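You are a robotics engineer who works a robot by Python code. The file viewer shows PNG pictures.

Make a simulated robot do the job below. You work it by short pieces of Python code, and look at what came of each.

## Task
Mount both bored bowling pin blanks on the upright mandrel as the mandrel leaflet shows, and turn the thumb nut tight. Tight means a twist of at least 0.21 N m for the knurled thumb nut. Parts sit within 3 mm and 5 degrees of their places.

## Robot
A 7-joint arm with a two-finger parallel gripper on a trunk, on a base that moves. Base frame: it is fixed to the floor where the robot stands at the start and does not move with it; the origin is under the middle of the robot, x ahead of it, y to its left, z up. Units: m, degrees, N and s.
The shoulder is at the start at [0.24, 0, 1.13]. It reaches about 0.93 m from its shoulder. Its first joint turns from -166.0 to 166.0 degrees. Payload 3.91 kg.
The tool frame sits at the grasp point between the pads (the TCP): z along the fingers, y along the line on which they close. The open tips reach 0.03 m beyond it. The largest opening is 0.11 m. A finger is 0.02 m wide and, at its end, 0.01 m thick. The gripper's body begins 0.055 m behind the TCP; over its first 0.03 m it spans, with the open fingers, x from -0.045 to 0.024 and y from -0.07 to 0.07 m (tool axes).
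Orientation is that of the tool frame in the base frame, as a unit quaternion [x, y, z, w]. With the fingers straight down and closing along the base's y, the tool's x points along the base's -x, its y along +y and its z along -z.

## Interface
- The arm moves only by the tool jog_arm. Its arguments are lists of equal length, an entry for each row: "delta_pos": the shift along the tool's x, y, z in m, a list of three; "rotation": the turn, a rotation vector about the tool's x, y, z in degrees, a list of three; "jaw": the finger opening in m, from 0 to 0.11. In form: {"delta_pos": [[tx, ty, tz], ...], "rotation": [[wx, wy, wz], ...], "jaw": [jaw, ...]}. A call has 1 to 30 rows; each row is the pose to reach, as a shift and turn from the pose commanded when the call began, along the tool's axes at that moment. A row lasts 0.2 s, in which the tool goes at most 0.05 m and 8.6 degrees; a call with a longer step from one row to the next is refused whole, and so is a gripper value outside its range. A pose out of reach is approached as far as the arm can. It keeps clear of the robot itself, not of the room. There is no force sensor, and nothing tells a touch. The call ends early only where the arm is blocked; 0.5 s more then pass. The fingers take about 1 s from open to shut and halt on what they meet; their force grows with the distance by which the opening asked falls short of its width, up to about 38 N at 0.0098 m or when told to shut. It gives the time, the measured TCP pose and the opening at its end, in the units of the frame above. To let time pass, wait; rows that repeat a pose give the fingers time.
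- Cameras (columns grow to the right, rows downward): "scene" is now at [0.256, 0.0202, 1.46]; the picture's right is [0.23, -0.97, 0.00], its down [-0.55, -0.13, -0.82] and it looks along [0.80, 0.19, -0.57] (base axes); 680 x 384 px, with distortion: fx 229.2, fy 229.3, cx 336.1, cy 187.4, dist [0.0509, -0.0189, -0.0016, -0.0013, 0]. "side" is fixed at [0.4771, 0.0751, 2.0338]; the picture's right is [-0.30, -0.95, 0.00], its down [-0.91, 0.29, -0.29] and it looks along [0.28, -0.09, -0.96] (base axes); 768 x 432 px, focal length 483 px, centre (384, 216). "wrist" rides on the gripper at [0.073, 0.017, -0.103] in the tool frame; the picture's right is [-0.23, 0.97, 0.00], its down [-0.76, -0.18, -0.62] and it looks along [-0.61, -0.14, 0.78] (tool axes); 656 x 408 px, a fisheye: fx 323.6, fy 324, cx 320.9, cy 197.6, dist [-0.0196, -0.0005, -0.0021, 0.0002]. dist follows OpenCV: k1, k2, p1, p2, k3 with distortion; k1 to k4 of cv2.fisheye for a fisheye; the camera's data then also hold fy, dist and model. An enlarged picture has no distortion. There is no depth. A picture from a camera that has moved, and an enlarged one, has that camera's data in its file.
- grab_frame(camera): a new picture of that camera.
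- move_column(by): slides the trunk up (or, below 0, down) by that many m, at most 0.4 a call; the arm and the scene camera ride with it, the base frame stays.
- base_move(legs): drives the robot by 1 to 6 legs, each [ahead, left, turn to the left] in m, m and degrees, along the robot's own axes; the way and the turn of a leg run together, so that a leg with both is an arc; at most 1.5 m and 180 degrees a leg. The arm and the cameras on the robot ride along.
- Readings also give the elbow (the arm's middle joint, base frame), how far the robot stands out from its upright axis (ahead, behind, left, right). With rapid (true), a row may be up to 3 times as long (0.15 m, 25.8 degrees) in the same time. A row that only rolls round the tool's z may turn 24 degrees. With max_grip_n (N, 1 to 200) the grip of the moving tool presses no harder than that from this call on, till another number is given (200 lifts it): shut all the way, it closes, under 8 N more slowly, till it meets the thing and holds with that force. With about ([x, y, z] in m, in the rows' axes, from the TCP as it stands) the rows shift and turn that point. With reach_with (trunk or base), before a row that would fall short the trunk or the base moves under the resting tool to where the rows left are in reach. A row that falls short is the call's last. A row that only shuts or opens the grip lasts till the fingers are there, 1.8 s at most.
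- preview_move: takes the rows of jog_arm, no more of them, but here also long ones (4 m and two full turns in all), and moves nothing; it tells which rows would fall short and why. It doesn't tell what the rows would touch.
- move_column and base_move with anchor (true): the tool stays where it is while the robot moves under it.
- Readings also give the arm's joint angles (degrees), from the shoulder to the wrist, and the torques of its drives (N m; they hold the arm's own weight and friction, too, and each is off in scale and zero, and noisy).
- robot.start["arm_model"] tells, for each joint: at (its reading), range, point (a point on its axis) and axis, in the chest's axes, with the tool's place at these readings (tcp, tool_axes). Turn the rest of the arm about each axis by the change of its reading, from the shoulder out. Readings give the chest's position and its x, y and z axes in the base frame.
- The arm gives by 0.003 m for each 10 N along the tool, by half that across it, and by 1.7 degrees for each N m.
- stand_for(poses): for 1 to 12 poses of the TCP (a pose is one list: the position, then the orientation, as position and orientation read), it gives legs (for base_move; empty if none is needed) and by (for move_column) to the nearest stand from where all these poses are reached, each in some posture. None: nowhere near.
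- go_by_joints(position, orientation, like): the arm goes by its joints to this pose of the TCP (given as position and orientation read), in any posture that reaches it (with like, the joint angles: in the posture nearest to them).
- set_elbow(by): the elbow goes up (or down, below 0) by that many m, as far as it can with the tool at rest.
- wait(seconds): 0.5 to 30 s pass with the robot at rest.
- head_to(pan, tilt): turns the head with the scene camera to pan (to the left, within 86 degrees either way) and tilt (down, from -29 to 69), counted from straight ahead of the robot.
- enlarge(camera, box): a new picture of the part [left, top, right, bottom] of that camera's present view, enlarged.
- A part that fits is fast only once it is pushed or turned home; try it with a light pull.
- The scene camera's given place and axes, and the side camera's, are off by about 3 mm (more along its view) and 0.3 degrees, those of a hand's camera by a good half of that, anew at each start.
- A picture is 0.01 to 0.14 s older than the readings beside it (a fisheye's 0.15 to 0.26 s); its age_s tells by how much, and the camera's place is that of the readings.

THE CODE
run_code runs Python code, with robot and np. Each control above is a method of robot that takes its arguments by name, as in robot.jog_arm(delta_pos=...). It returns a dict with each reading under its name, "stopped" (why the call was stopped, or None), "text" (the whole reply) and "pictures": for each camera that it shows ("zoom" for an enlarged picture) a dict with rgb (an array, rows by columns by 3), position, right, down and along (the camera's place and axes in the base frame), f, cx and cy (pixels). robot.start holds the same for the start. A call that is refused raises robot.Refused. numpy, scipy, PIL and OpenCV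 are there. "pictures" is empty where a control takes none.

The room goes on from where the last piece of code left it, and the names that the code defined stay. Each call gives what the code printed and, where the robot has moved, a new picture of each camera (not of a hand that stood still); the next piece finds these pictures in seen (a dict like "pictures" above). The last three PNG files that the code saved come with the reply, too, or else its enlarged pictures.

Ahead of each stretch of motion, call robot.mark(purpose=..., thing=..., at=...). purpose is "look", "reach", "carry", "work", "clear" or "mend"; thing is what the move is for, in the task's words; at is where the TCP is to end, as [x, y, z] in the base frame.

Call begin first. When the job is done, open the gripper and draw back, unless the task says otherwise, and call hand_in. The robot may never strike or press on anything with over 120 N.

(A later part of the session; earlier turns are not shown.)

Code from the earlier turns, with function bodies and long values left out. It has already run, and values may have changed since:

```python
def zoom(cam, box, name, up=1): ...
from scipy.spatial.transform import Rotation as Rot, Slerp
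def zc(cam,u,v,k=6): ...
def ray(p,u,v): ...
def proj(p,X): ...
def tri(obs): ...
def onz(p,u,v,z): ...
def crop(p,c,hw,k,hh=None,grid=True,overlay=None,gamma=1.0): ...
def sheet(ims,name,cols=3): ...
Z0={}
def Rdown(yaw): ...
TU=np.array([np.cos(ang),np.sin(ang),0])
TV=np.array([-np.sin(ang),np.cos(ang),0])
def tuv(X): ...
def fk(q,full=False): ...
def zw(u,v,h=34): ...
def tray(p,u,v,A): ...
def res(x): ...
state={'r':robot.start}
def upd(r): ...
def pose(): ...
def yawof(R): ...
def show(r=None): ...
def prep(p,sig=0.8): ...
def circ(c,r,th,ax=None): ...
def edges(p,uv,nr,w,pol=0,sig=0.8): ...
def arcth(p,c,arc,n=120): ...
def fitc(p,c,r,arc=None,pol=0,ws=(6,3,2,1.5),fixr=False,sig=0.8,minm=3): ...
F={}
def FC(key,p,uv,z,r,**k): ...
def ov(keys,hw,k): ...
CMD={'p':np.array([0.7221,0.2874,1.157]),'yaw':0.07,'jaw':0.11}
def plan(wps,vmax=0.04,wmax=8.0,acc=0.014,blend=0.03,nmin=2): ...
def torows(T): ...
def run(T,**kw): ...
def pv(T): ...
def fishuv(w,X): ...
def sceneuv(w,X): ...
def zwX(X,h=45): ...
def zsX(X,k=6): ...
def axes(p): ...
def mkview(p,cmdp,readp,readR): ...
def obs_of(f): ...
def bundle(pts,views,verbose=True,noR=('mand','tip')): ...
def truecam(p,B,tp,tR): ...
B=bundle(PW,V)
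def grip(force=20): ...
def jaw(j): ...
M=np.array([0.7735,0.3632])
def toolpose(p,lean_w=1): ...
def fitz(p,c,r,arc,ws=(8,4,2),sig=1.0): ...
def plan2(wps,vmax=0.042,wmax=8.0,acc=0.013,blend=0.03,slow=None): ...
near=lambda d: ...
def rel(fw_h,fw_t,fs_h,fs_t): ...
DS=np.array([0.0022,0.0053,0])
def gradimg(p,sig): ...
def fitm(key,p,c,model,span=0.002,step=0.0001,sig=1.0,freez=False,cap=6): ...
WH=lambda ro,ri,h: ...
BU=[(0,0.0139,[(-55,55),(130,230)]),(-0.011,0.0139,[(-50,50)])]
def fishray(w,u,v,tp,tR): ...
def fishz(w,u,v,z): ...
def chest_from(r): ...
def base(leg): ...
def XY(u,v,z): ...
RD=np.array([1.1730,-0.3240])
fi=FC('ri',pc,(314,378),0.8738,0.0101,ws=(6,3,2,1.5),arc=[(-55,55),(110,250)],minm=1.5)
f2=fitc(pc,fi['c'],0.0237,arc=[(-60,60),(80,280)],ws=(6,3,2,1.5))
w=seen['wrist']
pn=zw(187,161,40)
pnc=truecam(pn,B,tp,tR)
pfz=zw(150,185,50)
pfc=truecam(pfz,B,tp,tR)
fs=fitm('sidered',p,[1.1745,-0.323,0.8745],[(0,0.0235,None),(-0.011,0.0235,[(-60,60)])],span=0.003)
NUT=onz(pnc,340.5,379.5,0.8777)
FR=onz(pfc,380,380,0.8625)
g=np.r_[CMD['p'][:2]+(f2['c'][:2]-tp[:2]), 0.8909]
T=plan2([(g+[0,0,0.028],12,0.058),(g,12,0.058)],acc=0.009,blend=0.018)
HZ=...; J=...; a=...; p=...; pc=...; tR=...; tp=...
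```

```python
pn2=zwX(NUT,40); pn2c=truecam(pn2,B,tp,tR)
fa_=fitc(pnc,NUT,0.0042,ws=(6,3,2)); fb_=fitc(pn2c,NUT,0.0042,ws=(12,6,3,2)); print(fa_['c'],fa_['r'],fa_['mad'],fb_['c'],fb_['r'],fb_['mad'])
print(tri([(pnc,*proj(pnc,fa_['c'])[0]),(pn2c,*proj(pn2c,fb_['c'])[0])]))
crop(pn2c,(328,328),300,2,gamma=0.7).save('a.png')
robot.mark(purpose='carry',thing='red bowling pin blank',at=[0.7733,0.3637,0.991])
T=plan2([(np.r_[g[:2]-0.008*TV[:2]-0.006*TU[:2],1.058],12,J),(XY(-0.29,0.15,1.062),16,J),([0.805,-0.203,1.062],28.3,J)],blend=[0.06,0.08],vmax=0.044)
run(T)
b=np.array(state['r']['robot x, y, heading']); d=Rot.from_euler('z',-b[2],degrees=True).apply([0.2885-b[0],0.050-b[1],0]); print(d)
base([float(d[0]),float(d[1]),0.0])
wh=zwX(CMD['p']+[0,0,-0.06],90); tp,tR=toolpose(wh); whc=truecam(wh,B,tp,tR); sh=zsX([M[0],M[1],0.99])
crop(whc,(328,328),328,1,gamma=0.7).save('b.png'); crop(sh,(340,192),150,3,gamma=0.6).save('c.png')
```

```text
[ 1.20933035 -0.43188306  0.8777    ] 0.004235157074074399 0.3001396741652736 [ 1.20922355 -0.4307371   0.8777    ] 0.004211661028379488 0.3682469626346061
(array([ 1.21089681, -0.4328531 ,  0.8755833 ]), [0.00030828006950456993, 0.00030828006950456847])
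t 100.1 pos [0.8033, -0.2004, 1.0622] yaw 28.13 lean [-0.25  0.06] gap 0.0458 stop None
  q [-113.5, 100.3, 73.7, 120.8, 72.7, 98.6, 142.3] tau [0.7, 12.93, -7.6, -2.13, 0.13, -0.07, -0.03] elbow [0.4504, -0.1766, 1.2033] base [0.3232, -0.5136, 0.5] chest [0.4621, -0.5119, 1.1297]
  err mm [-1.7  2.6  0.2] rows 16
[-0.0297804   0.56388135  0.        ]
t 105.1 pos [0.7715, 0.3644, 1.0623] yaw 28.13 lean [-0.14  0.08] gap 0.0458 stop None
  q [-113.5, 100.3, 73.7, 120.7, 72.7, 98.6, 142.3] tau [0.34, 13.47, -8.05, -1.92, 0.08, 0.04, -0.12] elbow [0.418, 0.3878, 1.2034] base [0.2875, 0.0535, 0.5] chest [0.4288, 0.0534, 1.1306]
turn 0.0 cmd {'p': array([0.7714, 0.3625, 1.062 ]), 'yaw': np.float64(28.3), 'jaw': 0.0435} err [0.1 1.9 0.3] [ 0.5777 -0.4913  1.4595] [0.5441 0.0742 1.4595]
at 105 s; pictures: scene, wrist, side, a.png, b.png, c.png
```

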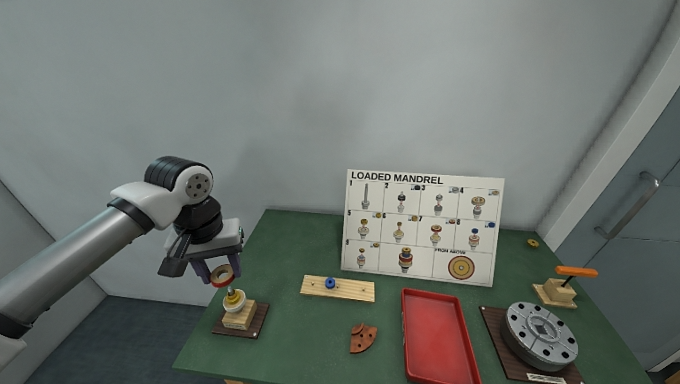

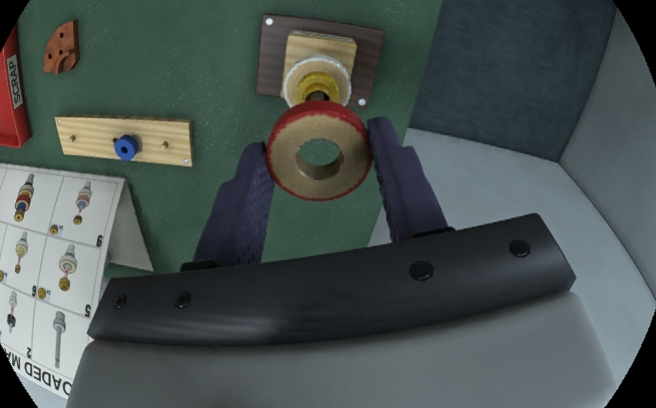

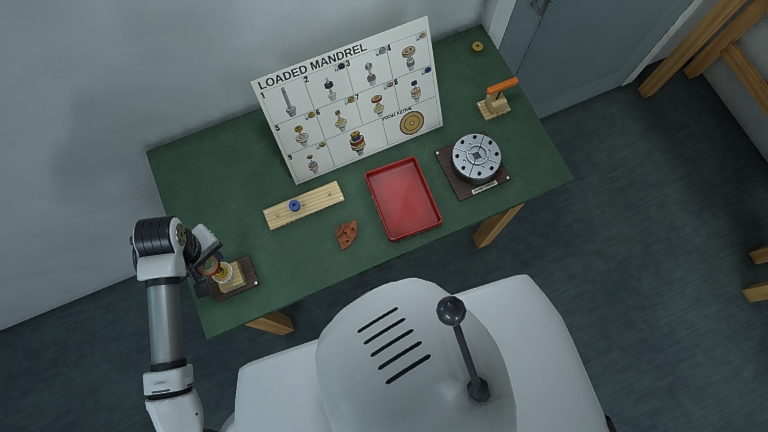

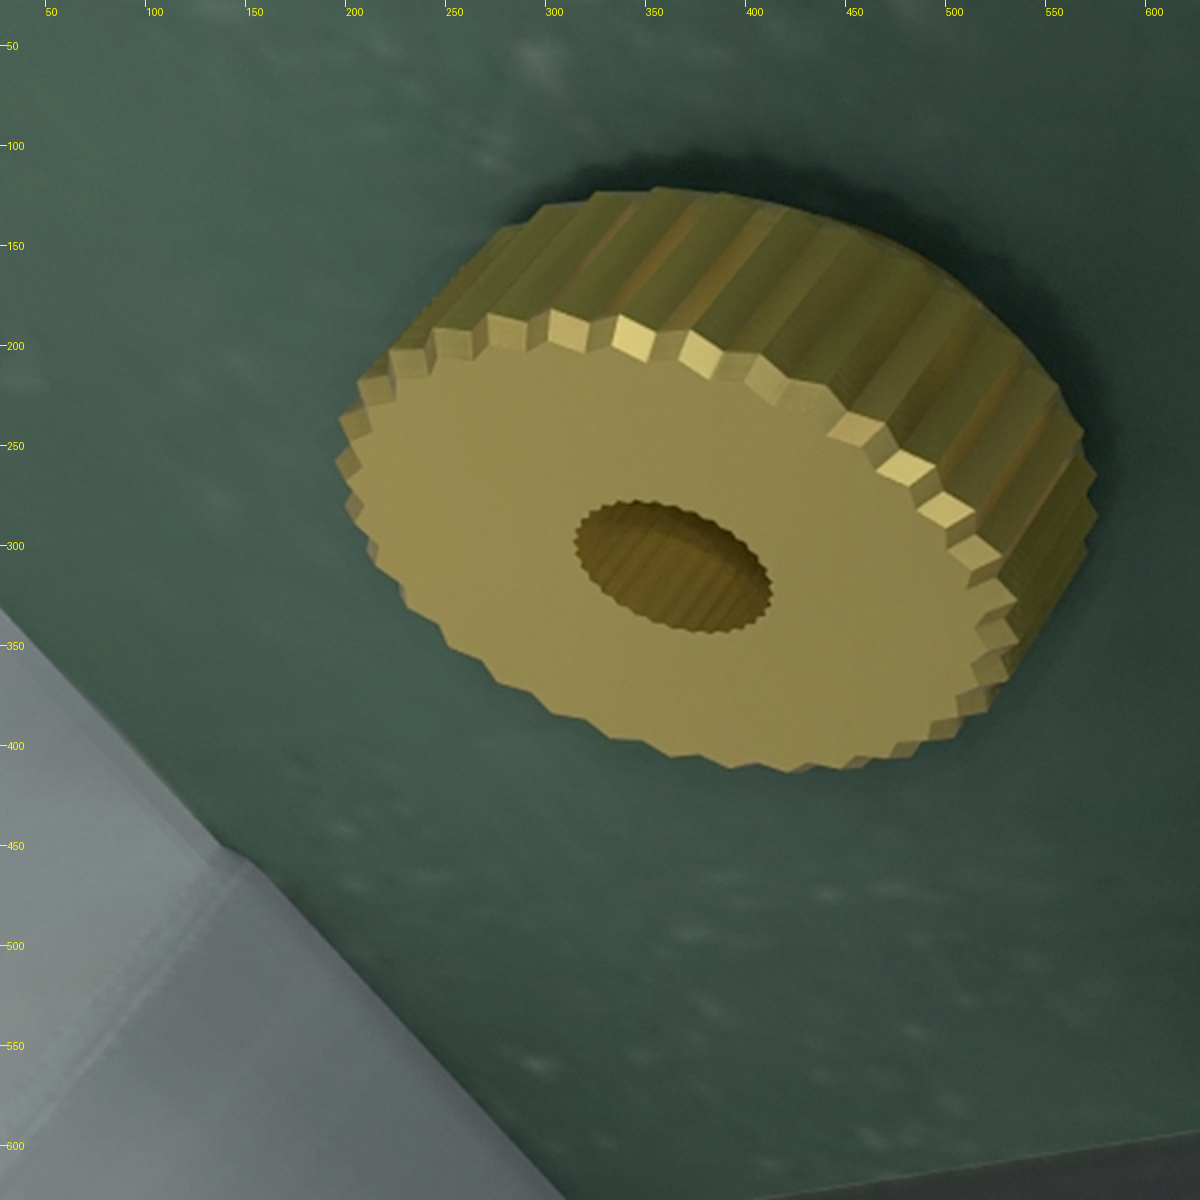

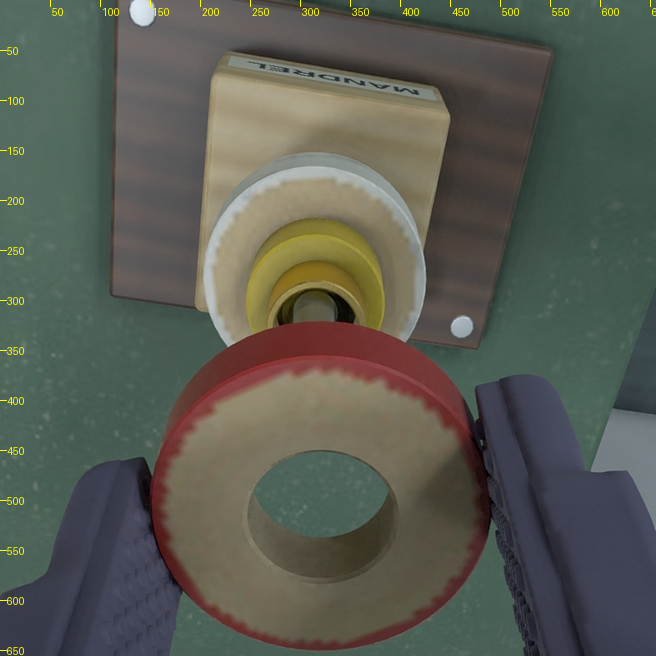

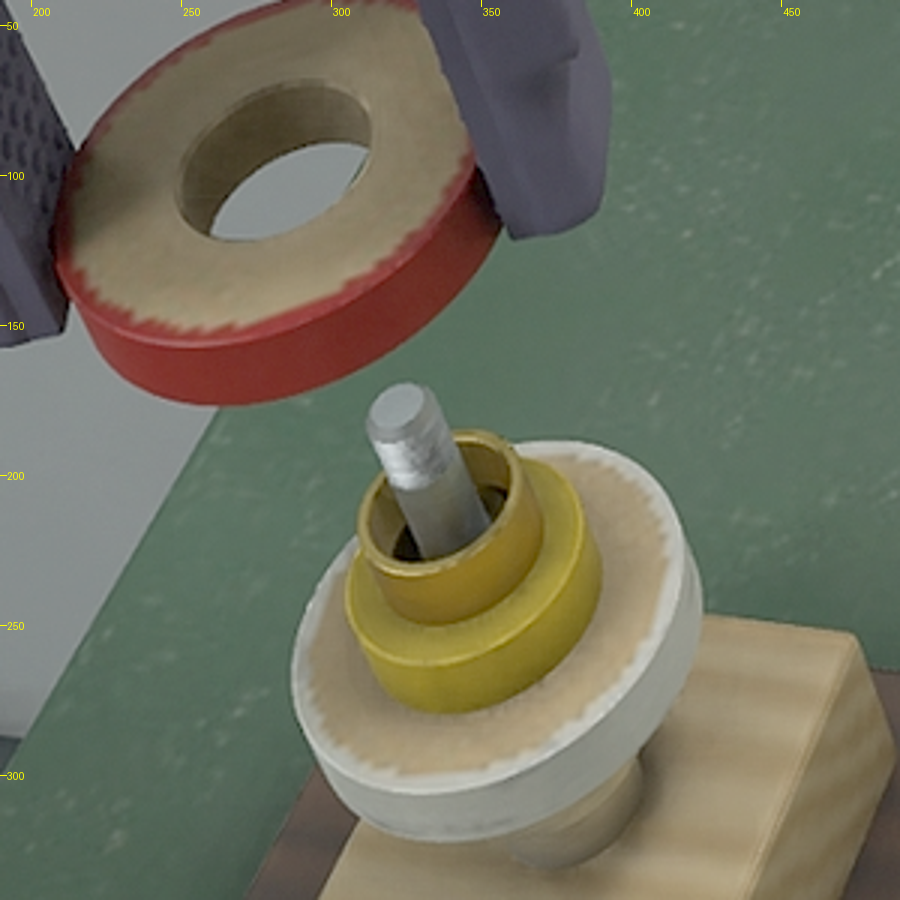

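```python
zh=tp[2]-HZ[2]; M2=np.array([0.7725,0.3638])
a=fitm('h',whc,np.r_[tp[:2],zh],WH(0.0233,0.01002,0.0111))
b=fitm('t',whc,np.r_[M2,0.9497],[(0,0.02327,[(-110,110)]),(-0.0111,0.02327,[(-60,60)])],span=0.004,step=0.00015)
c=fitm('sh',sh,np.r_[tp[:2],zh]+DS,[(0,0.0233,[(-70,50),(160,240)]),(0,0.01002,[(-60,60)]),(-0.0111,0.0233,[(-70,50)])],sig=0.8,span=0.004,step=0.00015)
d=fitm('st',sh,np.r_[M,0.9497]+DS,[(0,0.02327,[(-130,130)]),(-0.0111,0.02327,[(-70,70)])],sig=0.8,span=0.004,step=0.00015)
db=fitm('sb',sh,np.r_[d['c'][:2],0.9737],[(0,0.00963,[(-150,150)]),(-0.011,0.00963,[(-70,70)])],sig=0.8)
dt=fitm('stip',sh,np.r_[d['c'][:2],0.9951],[(0,0.00296,None)],sig=0.8)
x=rel(a,b,c,d); BOFF=(db['c']-d['c'])[:2]; TOFF=(db['c']-dt['c'])[:2]; print(tp,'brass from white',BOFF*1e3,'from tip',TOFF*1e3)
if max(a['mad'],b['mad'],c['mad'],d['mad'])<0.6 and np.hypot(*x[:2])<0.005:
    M3=CMD['p'][:2]-x[:2]+BOFF; print(M3)
    T=plan2([(np.r_[M3,1.04],28.3,J),(np.r_[M3,1.0058],28.3,J)],blend=0.01,acc=0.008,vmax=0.02); run(T); upd(robot.wait(seconds=0.5))
    wh=zwX(CMD['p']+[0,0,-0.025],70); tp,tR=toolpose(wh); whc=truecam(wh,B,tp,tR); sh=zsX([M[0],M[1],0.98])
    zh=tp[2]-HZ[2]; sb=db['c'][:2]
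    a=fitm('h',whc,np.r_[tp[:2],zh],[(0,0.0233,[(-45,45),(140,220)]),(0,0.01002,[(-50,50),(110,140),(220,250)]),(-0.0111,0.0233,[(-40,40)])])
    bt=fitm('tt',whc,np.r_[tp[:2],0.9951],[(0,0.00296,None)],span=0.003)
    c=fitm('sh',sh,np.r_[sb,zh],[(0,0.0233,[(-70,50),(150,220)]),(0,0.01002,[(-60,60)]),(-0.0111,0.0233,[(-70,50)])],sig=0.8)
    dt=fitm('stip',sh,np.r_[sb,0.9951],[(0,0.00296,None)],sig=0.8)
    x=rel(a,bt,c,dt); print('from brass',(x[:2]-TOFF)*1e3,tp)
    sheet([ov(['h','tt'],300,1),ov(['sh','stip'],100,3)],'a.png')
```

```text
h [ 772.02  363.22 1044.85] mad 0.21 n 165/165
t [773.43 362.15 949.7 ] mad 0.24 n 114/114
sh [ 773.98  369.   1044.85] mad 0.29 n 148/148
st [775.4  368.81 949.7 ] mad 0.28 n 134/134
sb [775.69 369.3  973.7 ] mad 0.31 n 148/148
stip [775.3  368.85 995.1 ] mad 0.13 n 120/120
   offset by one camera [-1.42  1.07]
   offset by one camera [-1.42  0.19]
dx,dy,dz mm [-0.63  1.23 -1.37] res [-0.03 -0.06  0.03  0.06 -0.21]
[0.77196821 0.3631667  1.06259885] brass from white [0.28207854 0.49505727] from tip [0.38504305 0.44713073]
[0.77231289 0.36176664]
t 106.4 pos [0.7729, 0.3638, 1.005] yaw 28.13 lean [-0.11 -0.03] gap 0.0458 stop None
  q [-113.6, 96.3, 80.3, 123.5, 79.4, 94.7, 141.5] tau [0.19, 13.51, -8.36, -1.0, 0.08, -0.04, -0.07] elbow [0.4185, 0.3957, 1.1768] base [0.2875, 0.0537, 0.5] chest [0.4286, 0.0538, 1.1306]
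  err mm [ 0.6  2.  -0.8] rows 5
h [772.6  362.89 987.95] mad 0.64 n 138/138
tt [772.24 362.79 995.1 ] mad 0.24 n 120/120
sh [775.69 369.35 987.95] mad 0.23 n 145/145
stip [775.36 368.94 995.1 ] mad 0.15 n 120/120
   offset by one camera [0.36 0.1 ]
   offset by one camera [0.33 0.41]
dx,dy,dz mm [0.05 0.04 0.55] res [ 0.01  0.03 -0.01 -0.03  0.08]
from brass [-0.33675089 -0.40366654] [0.77259885 0.36289351 1.00569229]
at 107 s; pictures: scene, wrist, side, a.png
```

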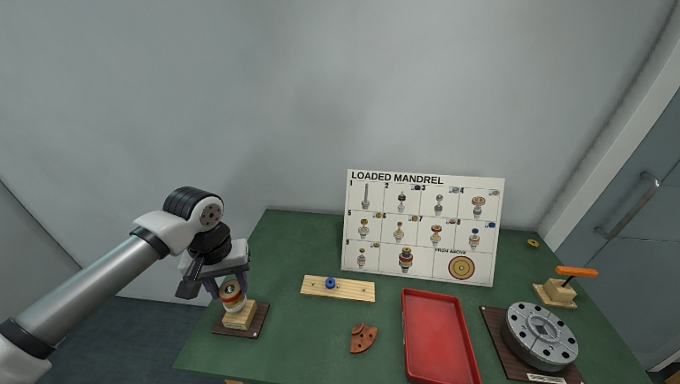

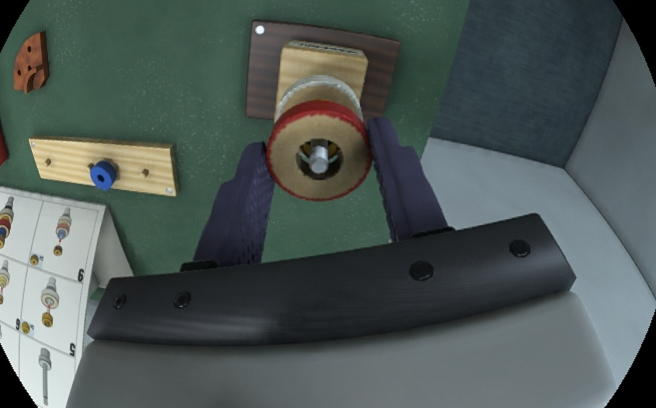

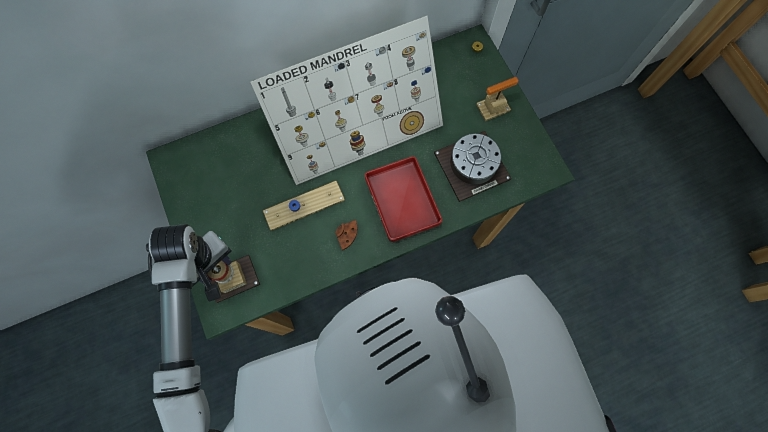

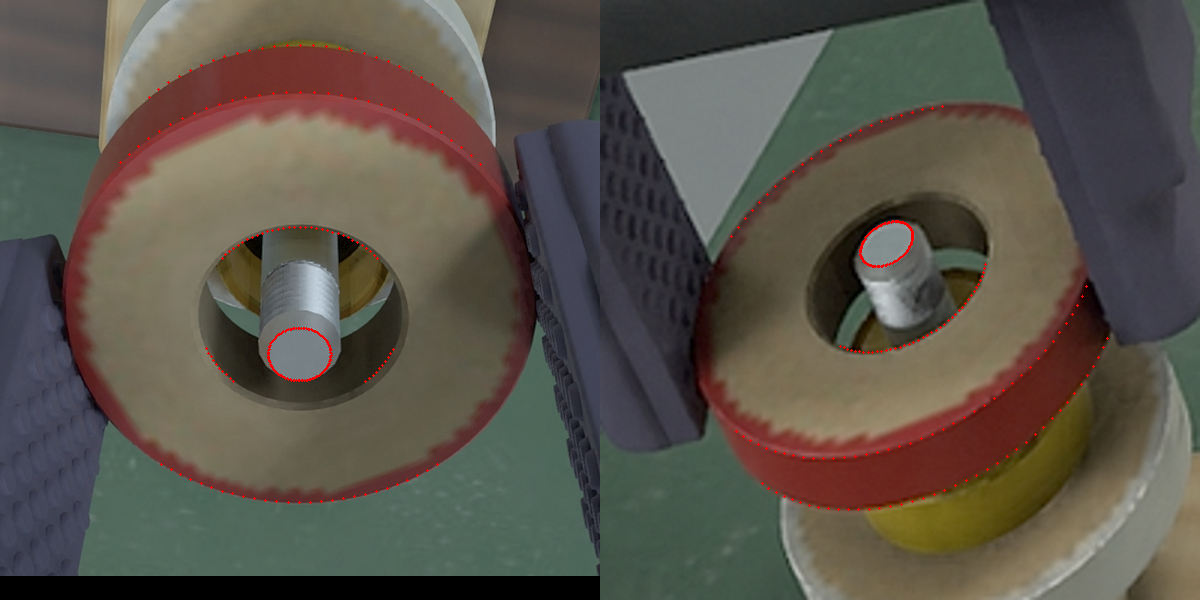

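```python
M3=CMD['p'][:2]+np.array([0.0002,0.0003])
run(np.array([np.r_[M3,z,28.3,J] for z in (1.0043,1.0026,1.0006,0.9978,0.9946,0.9924,0.9911)])); upd(robot.wait(seconds=0.5))
wh=zwX(CMD['p']+[0,0,-0.025],70); tp,tR=toolpose(wh); whc=truecam(wh,B,tp,tR); sh=zsX([M[0],M[1],0.97])
zh=tp[2]-HZ[2]
a=fitm('h',whc,np.r_[tp[:2],zh],[(0,0.0233,[(-45,45),(140,220)]),(-0.0111,0.0233,[(-40,40)])],freez=True); print('in tool',tR.inv().apply(a['c']-tp)*1e3)
c=fitm('sh',sh,np.r_[sb,0.9737],[(0,0.0233,[(-70,50),(150,220)]),(-0.0111,0.0233,[(-70,50)])],sig=0.8)
crop(whc,(328,328),328,1,gamma=0.7).save('a.png'); crop(sh,(340,200),100,5,gamma=0.6).save('b.png')
```

```text
t 108.5 pos [0.7727, 0.364, 0.9904] yaw 28.13 lean [-0.25  0.06] gap 0.0458 stop None
  q [-113.7, 95.4, 82.0, 124.0, 81.1, 93.7, 141.4] tau [0.48, 12.98, -8.09, -0.8, 0.11, -0.01, -0.1] elbow [0.4136, 0.3959, 1.1678] base [0.2875, 0.0537, 0.5] chest [0.4285, 0.0537, 1.1306]
  err mm [ 0.2  1.9 -0.7] rows 7
h [772.66 363.2  973.47] mad 0.19 n 85/85
in tool [-0.13943994 -0.03340087 17.75839633]
sh [775.61 369.74 973.7 ] mad 0.26 n 104/104
at 109 s; pictures: scene, wrist, side, a.png, b.png
```

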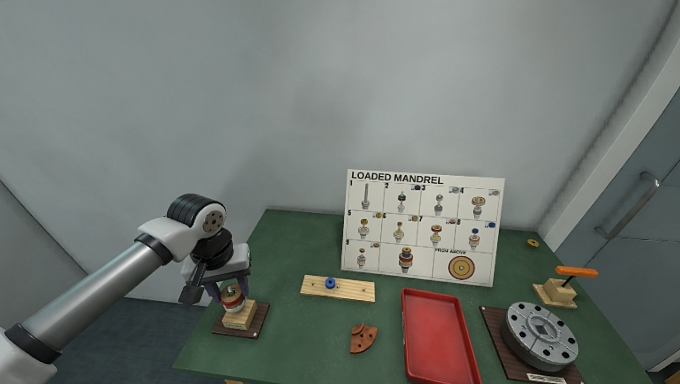

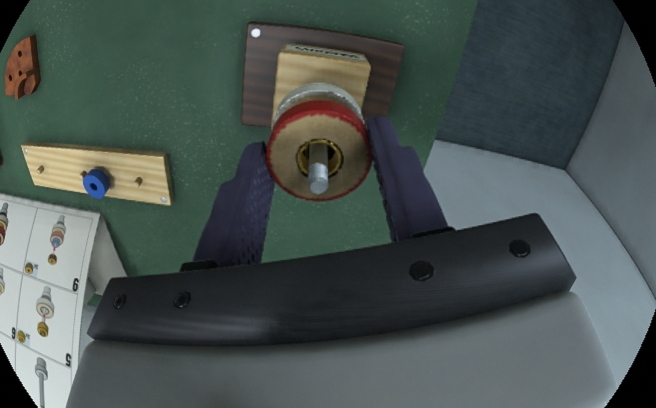

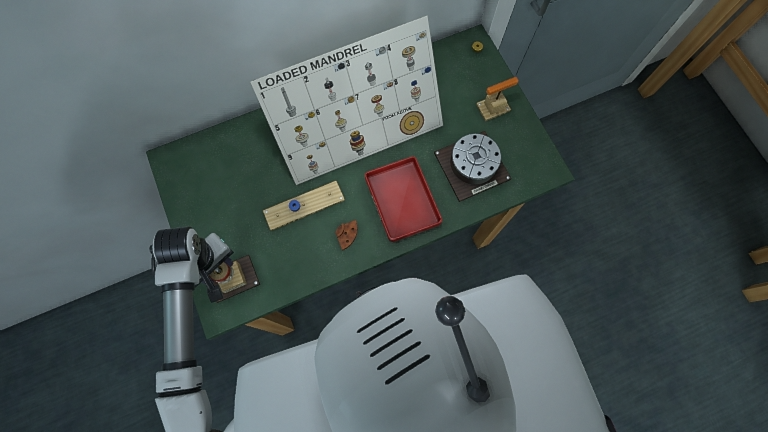

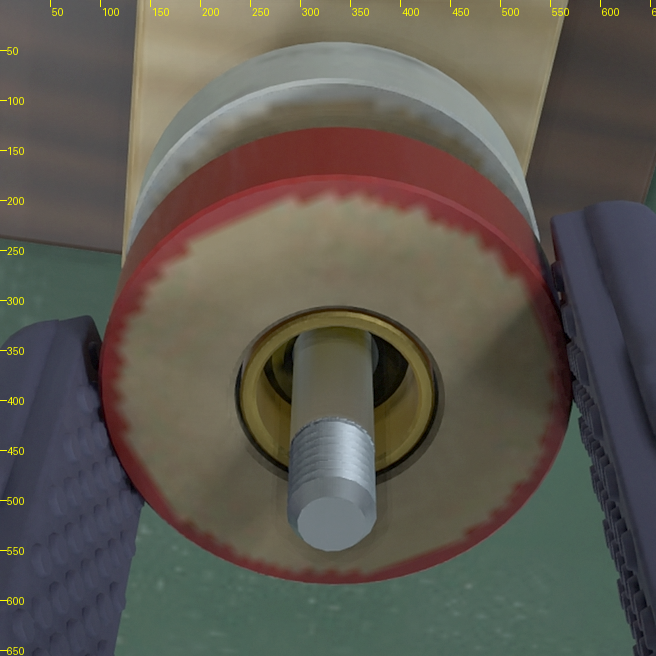

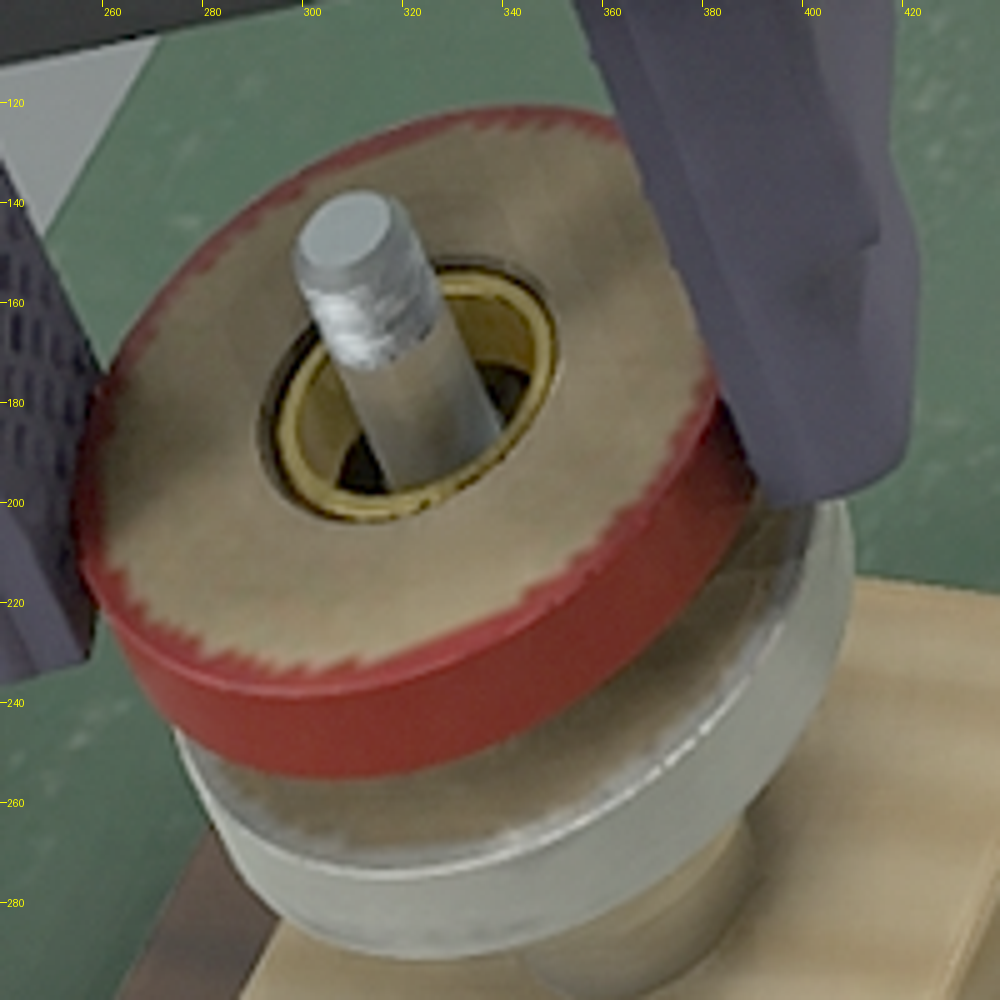

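```python
robot.mark(purpose='clear',thing='red bowling pin blank',at=[0.7727,0.363,1.05])
jaw(0.058)
goal=np.array([0.9020,0.1735,0.940])
T=plan2([(np.r_[M3,1.06],28.3,0.058),(np.r_[goal[:2]+[-0.02,0.03],1.02],64,0.042),(goal,68,0.042)],blend=[0.025,0.07],vmax=0.046)
T[:,4]=np.where(np.arange(len(T))<4,0.058,0.042)
robot.mark(purpose='reach',thing='blue bushing',at=[0.9022,0.1748,0.9056])
run(T); upd(robot.wait(seconds=0.5))
p=zwX(np.r_[goal[:2],0.886],50); tp,tR=toolpose(p); pc=truecam(p,B,tp,tR); print(tp)
a=fitm('y',pc,np.r_[goal[:2],0.8883],[(0,0.0139,None),(-0.011,0.0139,[(-70,70)])],span=0.003,freez=True)
ov(['y'],320,2).save('a.png')
sm=zsX([M[0],M[1],0.97]); crop(sm,(340,200),100,4,gamma=0.6).save('b.png')
```

```text
t 109.6 pos [0.7727, 0.364, 0.9906] yaw 28.13 lean [-0.25  0.06] gap 0.0577 stop None
  q [-113.7, 95.4, 82.0, 124.0, 81.1, 93.7, 141.4] tau [0.43, 13.36, -8.1, -1.07, 0.02, 0.04, -0.09] elbow [0.4136, 0.3959, 1.1678] base [0.2875, 0.0537, 0.5] chest [0.4285, 0.0537, 1.1306]
  err mm [ 0.2  1.9 -0.5] rows 1
t 112.2 pos [0.9015, 0.1753, 0.938] yaw 67.83 lean [-0.16  0.03] gap 0.0423 stop None
  q [-80.0, 103.4, 94.5, 125.4, 81.5, 78.9, 68.5] tau [0.12, 12.88, -8.1, -0.84, 0.06, -0.06, -0.03] elbow [0.6222, 0.3955, 1.2069] base [0.2875, 0.0537, 0.5] chest [0.429, 0.0539, 1.1288]
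  err mm [-0.5  1.8 -2. ] rows 11
[0.90184514 0.17445292 0.93940814]
y [903.1  172.8  888.46] mad 0.16 n 167/167
at 113 s; pictures: scene, wrist, side, a.png, b.png
```

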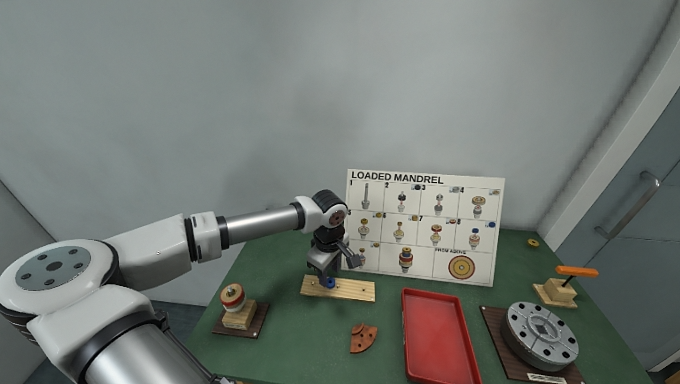

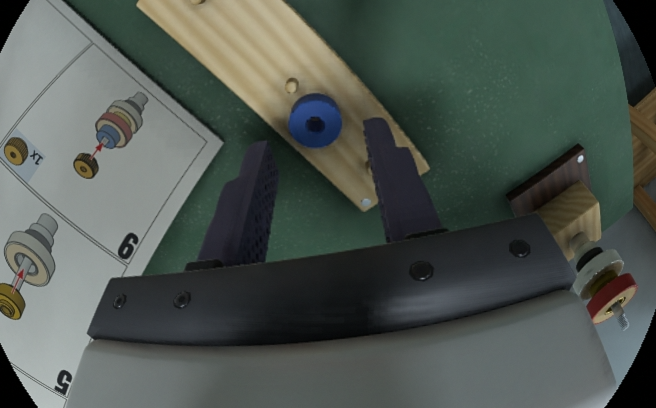

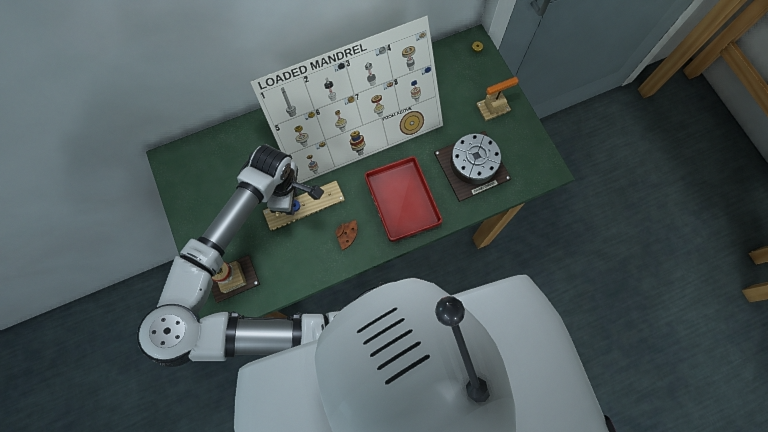

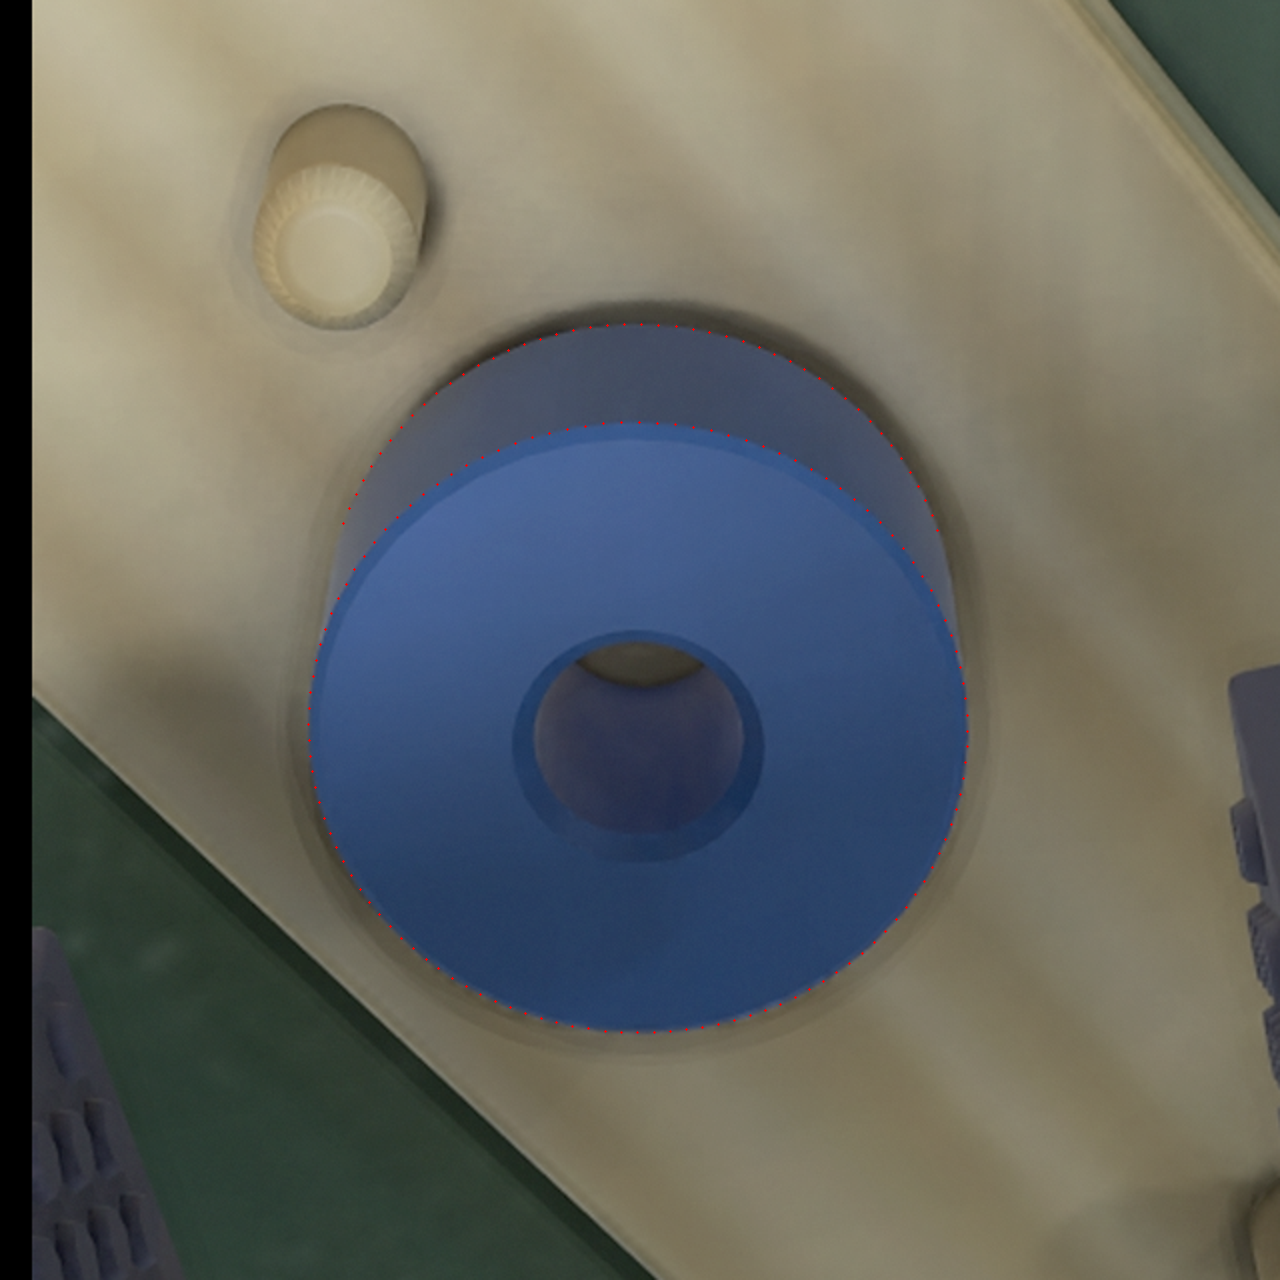

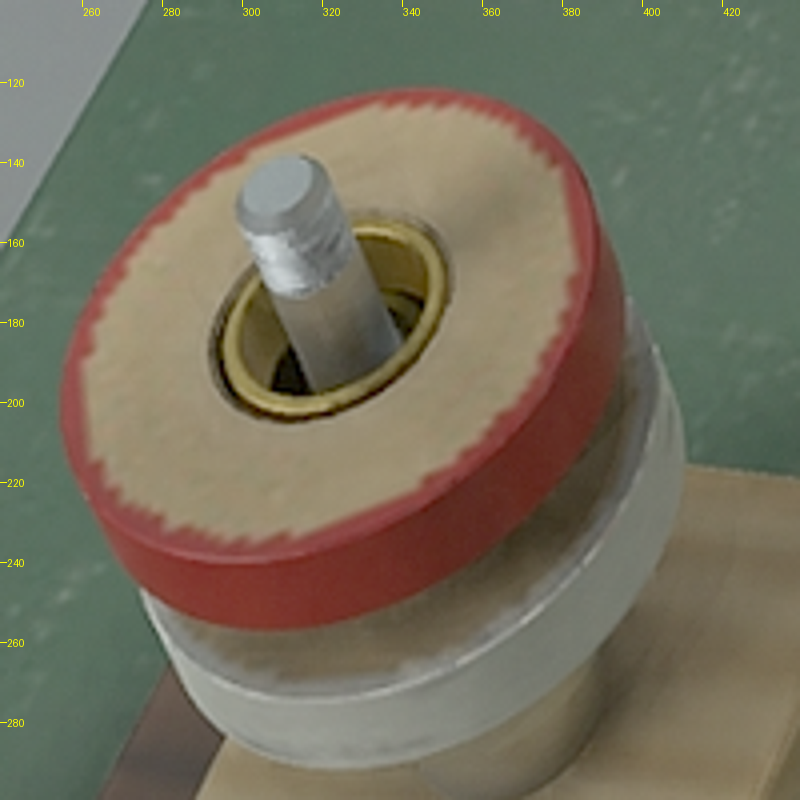

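```python
cw=fitm('sw',sm,np.r_[sb,0.9737],[(0,0.0233,None),(-0.0111,0.0233,[(-70,70)])],sig=0.8)
ct=fitm('stip',sm,np.r_[sb,0.9951],[(0,0.00296,None)],sig=0.8); ROFF=(cw['c']-ct['c'])[:2]; STIP=ct['c'].copy()
g=np.r_[CMD['p'][:2]+(a['c'][:2]-tp[:2]), 0.9061]; print(g)
T=plan([(g+[0,0,0.016],None,None),(g,68,0.037)],acc=0.009,blend=0.01); T[:,4]=0.037
run(T)
J=0.0248
r=run(np.array([np.r_[CMD['p'],CMD['yaw'],J]]),max_grip_n=7.5)
p=zwX(np.r_[g[:2],0.886],50); tp,tR=toolpose(p); pc=truecam(p,B,tp,tR)
a=fitm('h',pc,np.r_[tp[:2],0.8883],BU,freez=True); HZ=tR.inv().apply(a['c']-tp); print('in tool',HZ*1e3)
if 0.026<r['finger_gap']<0.029 and abs(HZ[0])<0.002:
    M2=np.array([0.7724,0.3618])
    robot.mark(purpose='carry',thing='blue bushing',at=[0.7727,0.363,1.0035])
    T=plan2([(np.r_[g[:2]+[-0.003,0.006],1.0],66,J),(np.r_[M2+[0.05,-0.075],1.056],None,J),(np.r_[M2,1.058],28.3,J),(np.r_[M2,1.036],28.3,J)],blend=[0.05,0.05,0.012],slow=near)
    run(T); upd(robot.wait(seconds=0.5))
    wh=zwX(CMD['p']+[0,0,-0.04],70); tp,tR=toolpose(wh); whc=truecam(wh,B,tp,tR); sh=zsX([M[0],M[1],0.99])
    zh=tp[2]-HZ[2]
    a=fitm('h',whc,np.r_[tp[:2],zh],BU)
    b=fitm('t',whc,np.r_[tp[:2],0.9737],[(0,0.0233,[(-85,75)]),(-0.0111,0.0233,[(-60,60)])],span=0.003)
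    c=fitm('sh',sh,np.r_[STIP[:2],zh],[(0,0.0139,[(-70,50),(160,240)]),(-0.011,0.0139,[(-70,60)])],sig=0.8,span=0.003)
    d=fitm('st',sh,np.r_[STIP[:2],0.9737],[(0,0.0233,[(-90,100)]),(-0.0111,0.0233,[(-70,70)])],sig=0.8)
    x=rel(a,b,c,d); print(tp,'from tip',(x[:2]+ROFF)*1e3)
    sheet([ov(['h','t'],300,1),ov(['sh','st'],100,3)],'a.png')
```

```text
sw [775.29 369.36 973.7 ] mad 0.48 n 167/167
stip [775.28 368.8  995.1 ] mad 0.14 n 120/120
[0.90325859 0.17184615 0.9061    ]
t 113.9 pos [0.9032, 0.1738, 0.9064] yaw 67.82 lean [-0.22  0.13] gap 0.0372 stop None
  q [-78.7, 101.2, 98.9, 125.3, 85.8, 76.6, 67.3] tau [0.07, 12.78, -7.6, -0.33, 0.08, -0.07, -0.12] elbow [0.6325, 0.3953, 1.1914] base [0.2875, 0.0537, 0.5] chest [0.4291, 0.0538, 1.1288]
  err mm [-0.1  2.   0.3] rows 4
t 115.3 pos [0.9029, 0.1738, 0.9061] yaw 67.82 lean [-0.22  0.13] gap 0.0273 stop None
  q [-78.7, 101.2, 98.9, 125.3, 85.8, 76.6, 67.3] tau [0.48, 13.2, -7.98, -0.77, 0.03, 0.02, -0.09] elbow [0.6325, 0.3953, 1.1914] base [0.2875, 0.0537, 0.5] chest [0.4291, 0.0538, 1.1288]
  err mm [-0.4  2.   0. ] rows 1
h [903.13 172.98 888.11] mad 0.25 n 103/103
in tool [-0.6408088  -0.0966152  17.79295658]
t 118.2 pos [0.7721, 0.364, 1.0371] yaw 28.13 lean [-0.42  0.25] gap 0.0271 stop None
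  q [-113.3, 98.2, 76.3, 122.1, 75.9, 97.4, 141.5] tau [0.15, 13.45, -7.85, -1.41, 0.14, -0.04, -0.1] elbow [0.417, 0.3945, 1.19] base [0.2875, 0.0537, 0.5] chest [0.4291, 0.0538, 1.1288]
  err mm [-0.3  2.2  1.1] rows 12
h [ 772.55  363.27 1018.67] mad 0.33 n 103/103
t [772.79 363.   973.7 ] mad 0.24 n 95/95
sh [ 775.09  369.54 1018.67] mad 0.18 n 107/111
st [775.34 369.18 973.7 ] mad 0.20 n 111/111
   offset by one camera [-0.24  0.27]
   offset by one camera [-0.25  0.36]
dx,dy,dz mm [-0.33  0.25  0.15] res [ 0.    0.01 -0.   -0.01  0.02]
[0.77201456 0.36284849 1.03645881] from tip [-0.3096681   0.81416546]
at 119 s; pictures: scene, wrist, side, a.png
```

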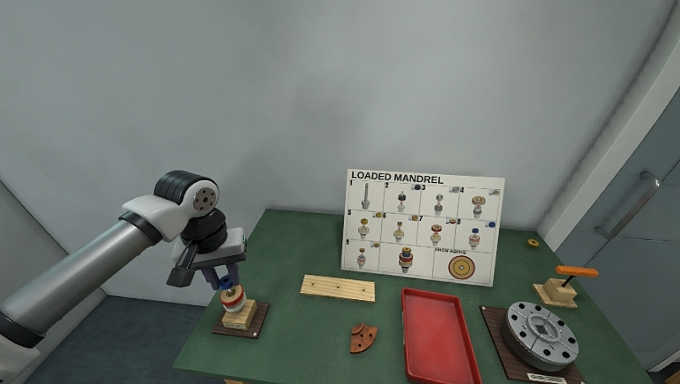

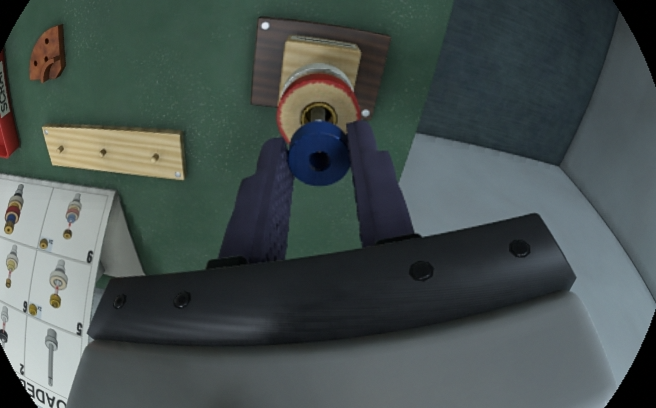

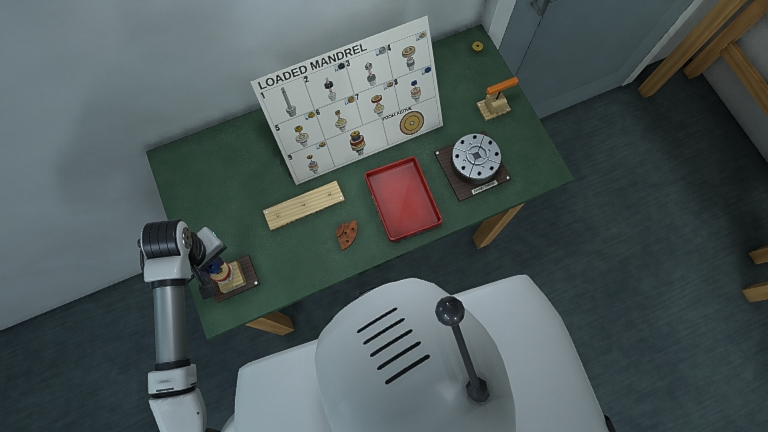

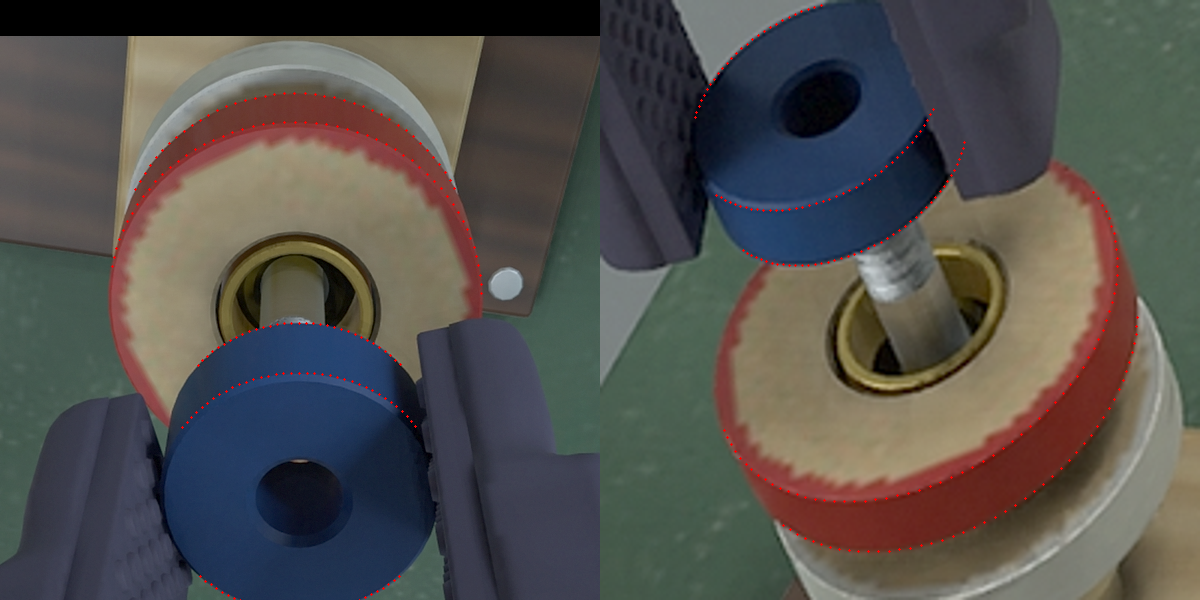

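```python
M3=CMD['p'][:2]+np.array([0.0003,-0.0005])
run(np.array([np.r_[M3,z,28.3,J] for z in (1.033,1.029,1.025,1.019,1.013,1.009,1.0062,1.004,1.0027)])); upd(robot.wait(seconds=0.5))
wh=zwX(CMD['p']+[0,0,-0.025],70); tp,tR=toolpose(wh); whc=truecam(wh,B,tp,tR); sh=zsX([M[0],M[1],0.98])
zh=tp[2]-HZ[2]
a=fitm('h',whc,np.r_[tp[:2],zh],[(0,0.0139,[(-55,55),(130,150),(210,230)]),(-0.011,0.0139,[(-50,50)])])
b=fitm('t',whc,np.r_[tp[:2],0.9737],[(0,0.0233,[(-55,45),(140,165),(195,220)]),(-0.0111,0.0233,[(-45,45)])])
c=fitm('sh',sh,np.r_[STIP[:2],zh],[(0,0.0139,[(-70,50)]),(-0.011,0.0139,[(-70,60)])],sig=0.8)
d=fitm('st',sh,np.r_[STIP[:2],0.9737],[(0,0.0233,[(-70,70)]),(-0.0111,0.0233,[(-70,70)])],sig=0.8)
x=rel(a,b,c,d); print(tp, 'height of top edge over red top edge',zh+x[2]-0.9737)
sheet([ov(['h','t'],300,1),ov(['sh','st'],100,3)],'a.png')
```

```text
t 120.7 pos [0.7727, 0.3643, 1.0026] yaw 28.35 lean [-0.42  0.25] gap 0.0271 stop None
  q [-113.4, 95.9, 80.3, 123.6, 79.8, 95.2, 141.0] tau [0.81, 12.85, -8.03, -1.12, 0.08, -0.12, -0.07] elbow [0.4163, 0.3977, 1.1721] base [0.2875, 0.0537, 0.5] chest [0.4291, 0.0539, 1.1287]
  err mm [ 0.   3.  -0.1] rows 9
h [773.32 363.05 985.05] mad 0.45 n 84/84
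t [772.58 363.41 973.7 ] mad 0.20 n 83/83
sh [776.01 369.29 985.05] mad 0.17 n 80/84
st [775.1  368.92 973.7 ] mad 0.14 n 94/94
   offset by one camera [ 0.75 -0.36]
   offset by one camera [0.91 0.36]
dx,dy,dz mm [ 0.18 -0.47  1.19] res [ 0.14  0.09 -0.14 -0.09  0.18]
[0.77274244 0.36268049 1.00283998] height of top edge over red top edge 0.01254109945968973
at 121 s; pictures: scene, wrist, side, a.png
```

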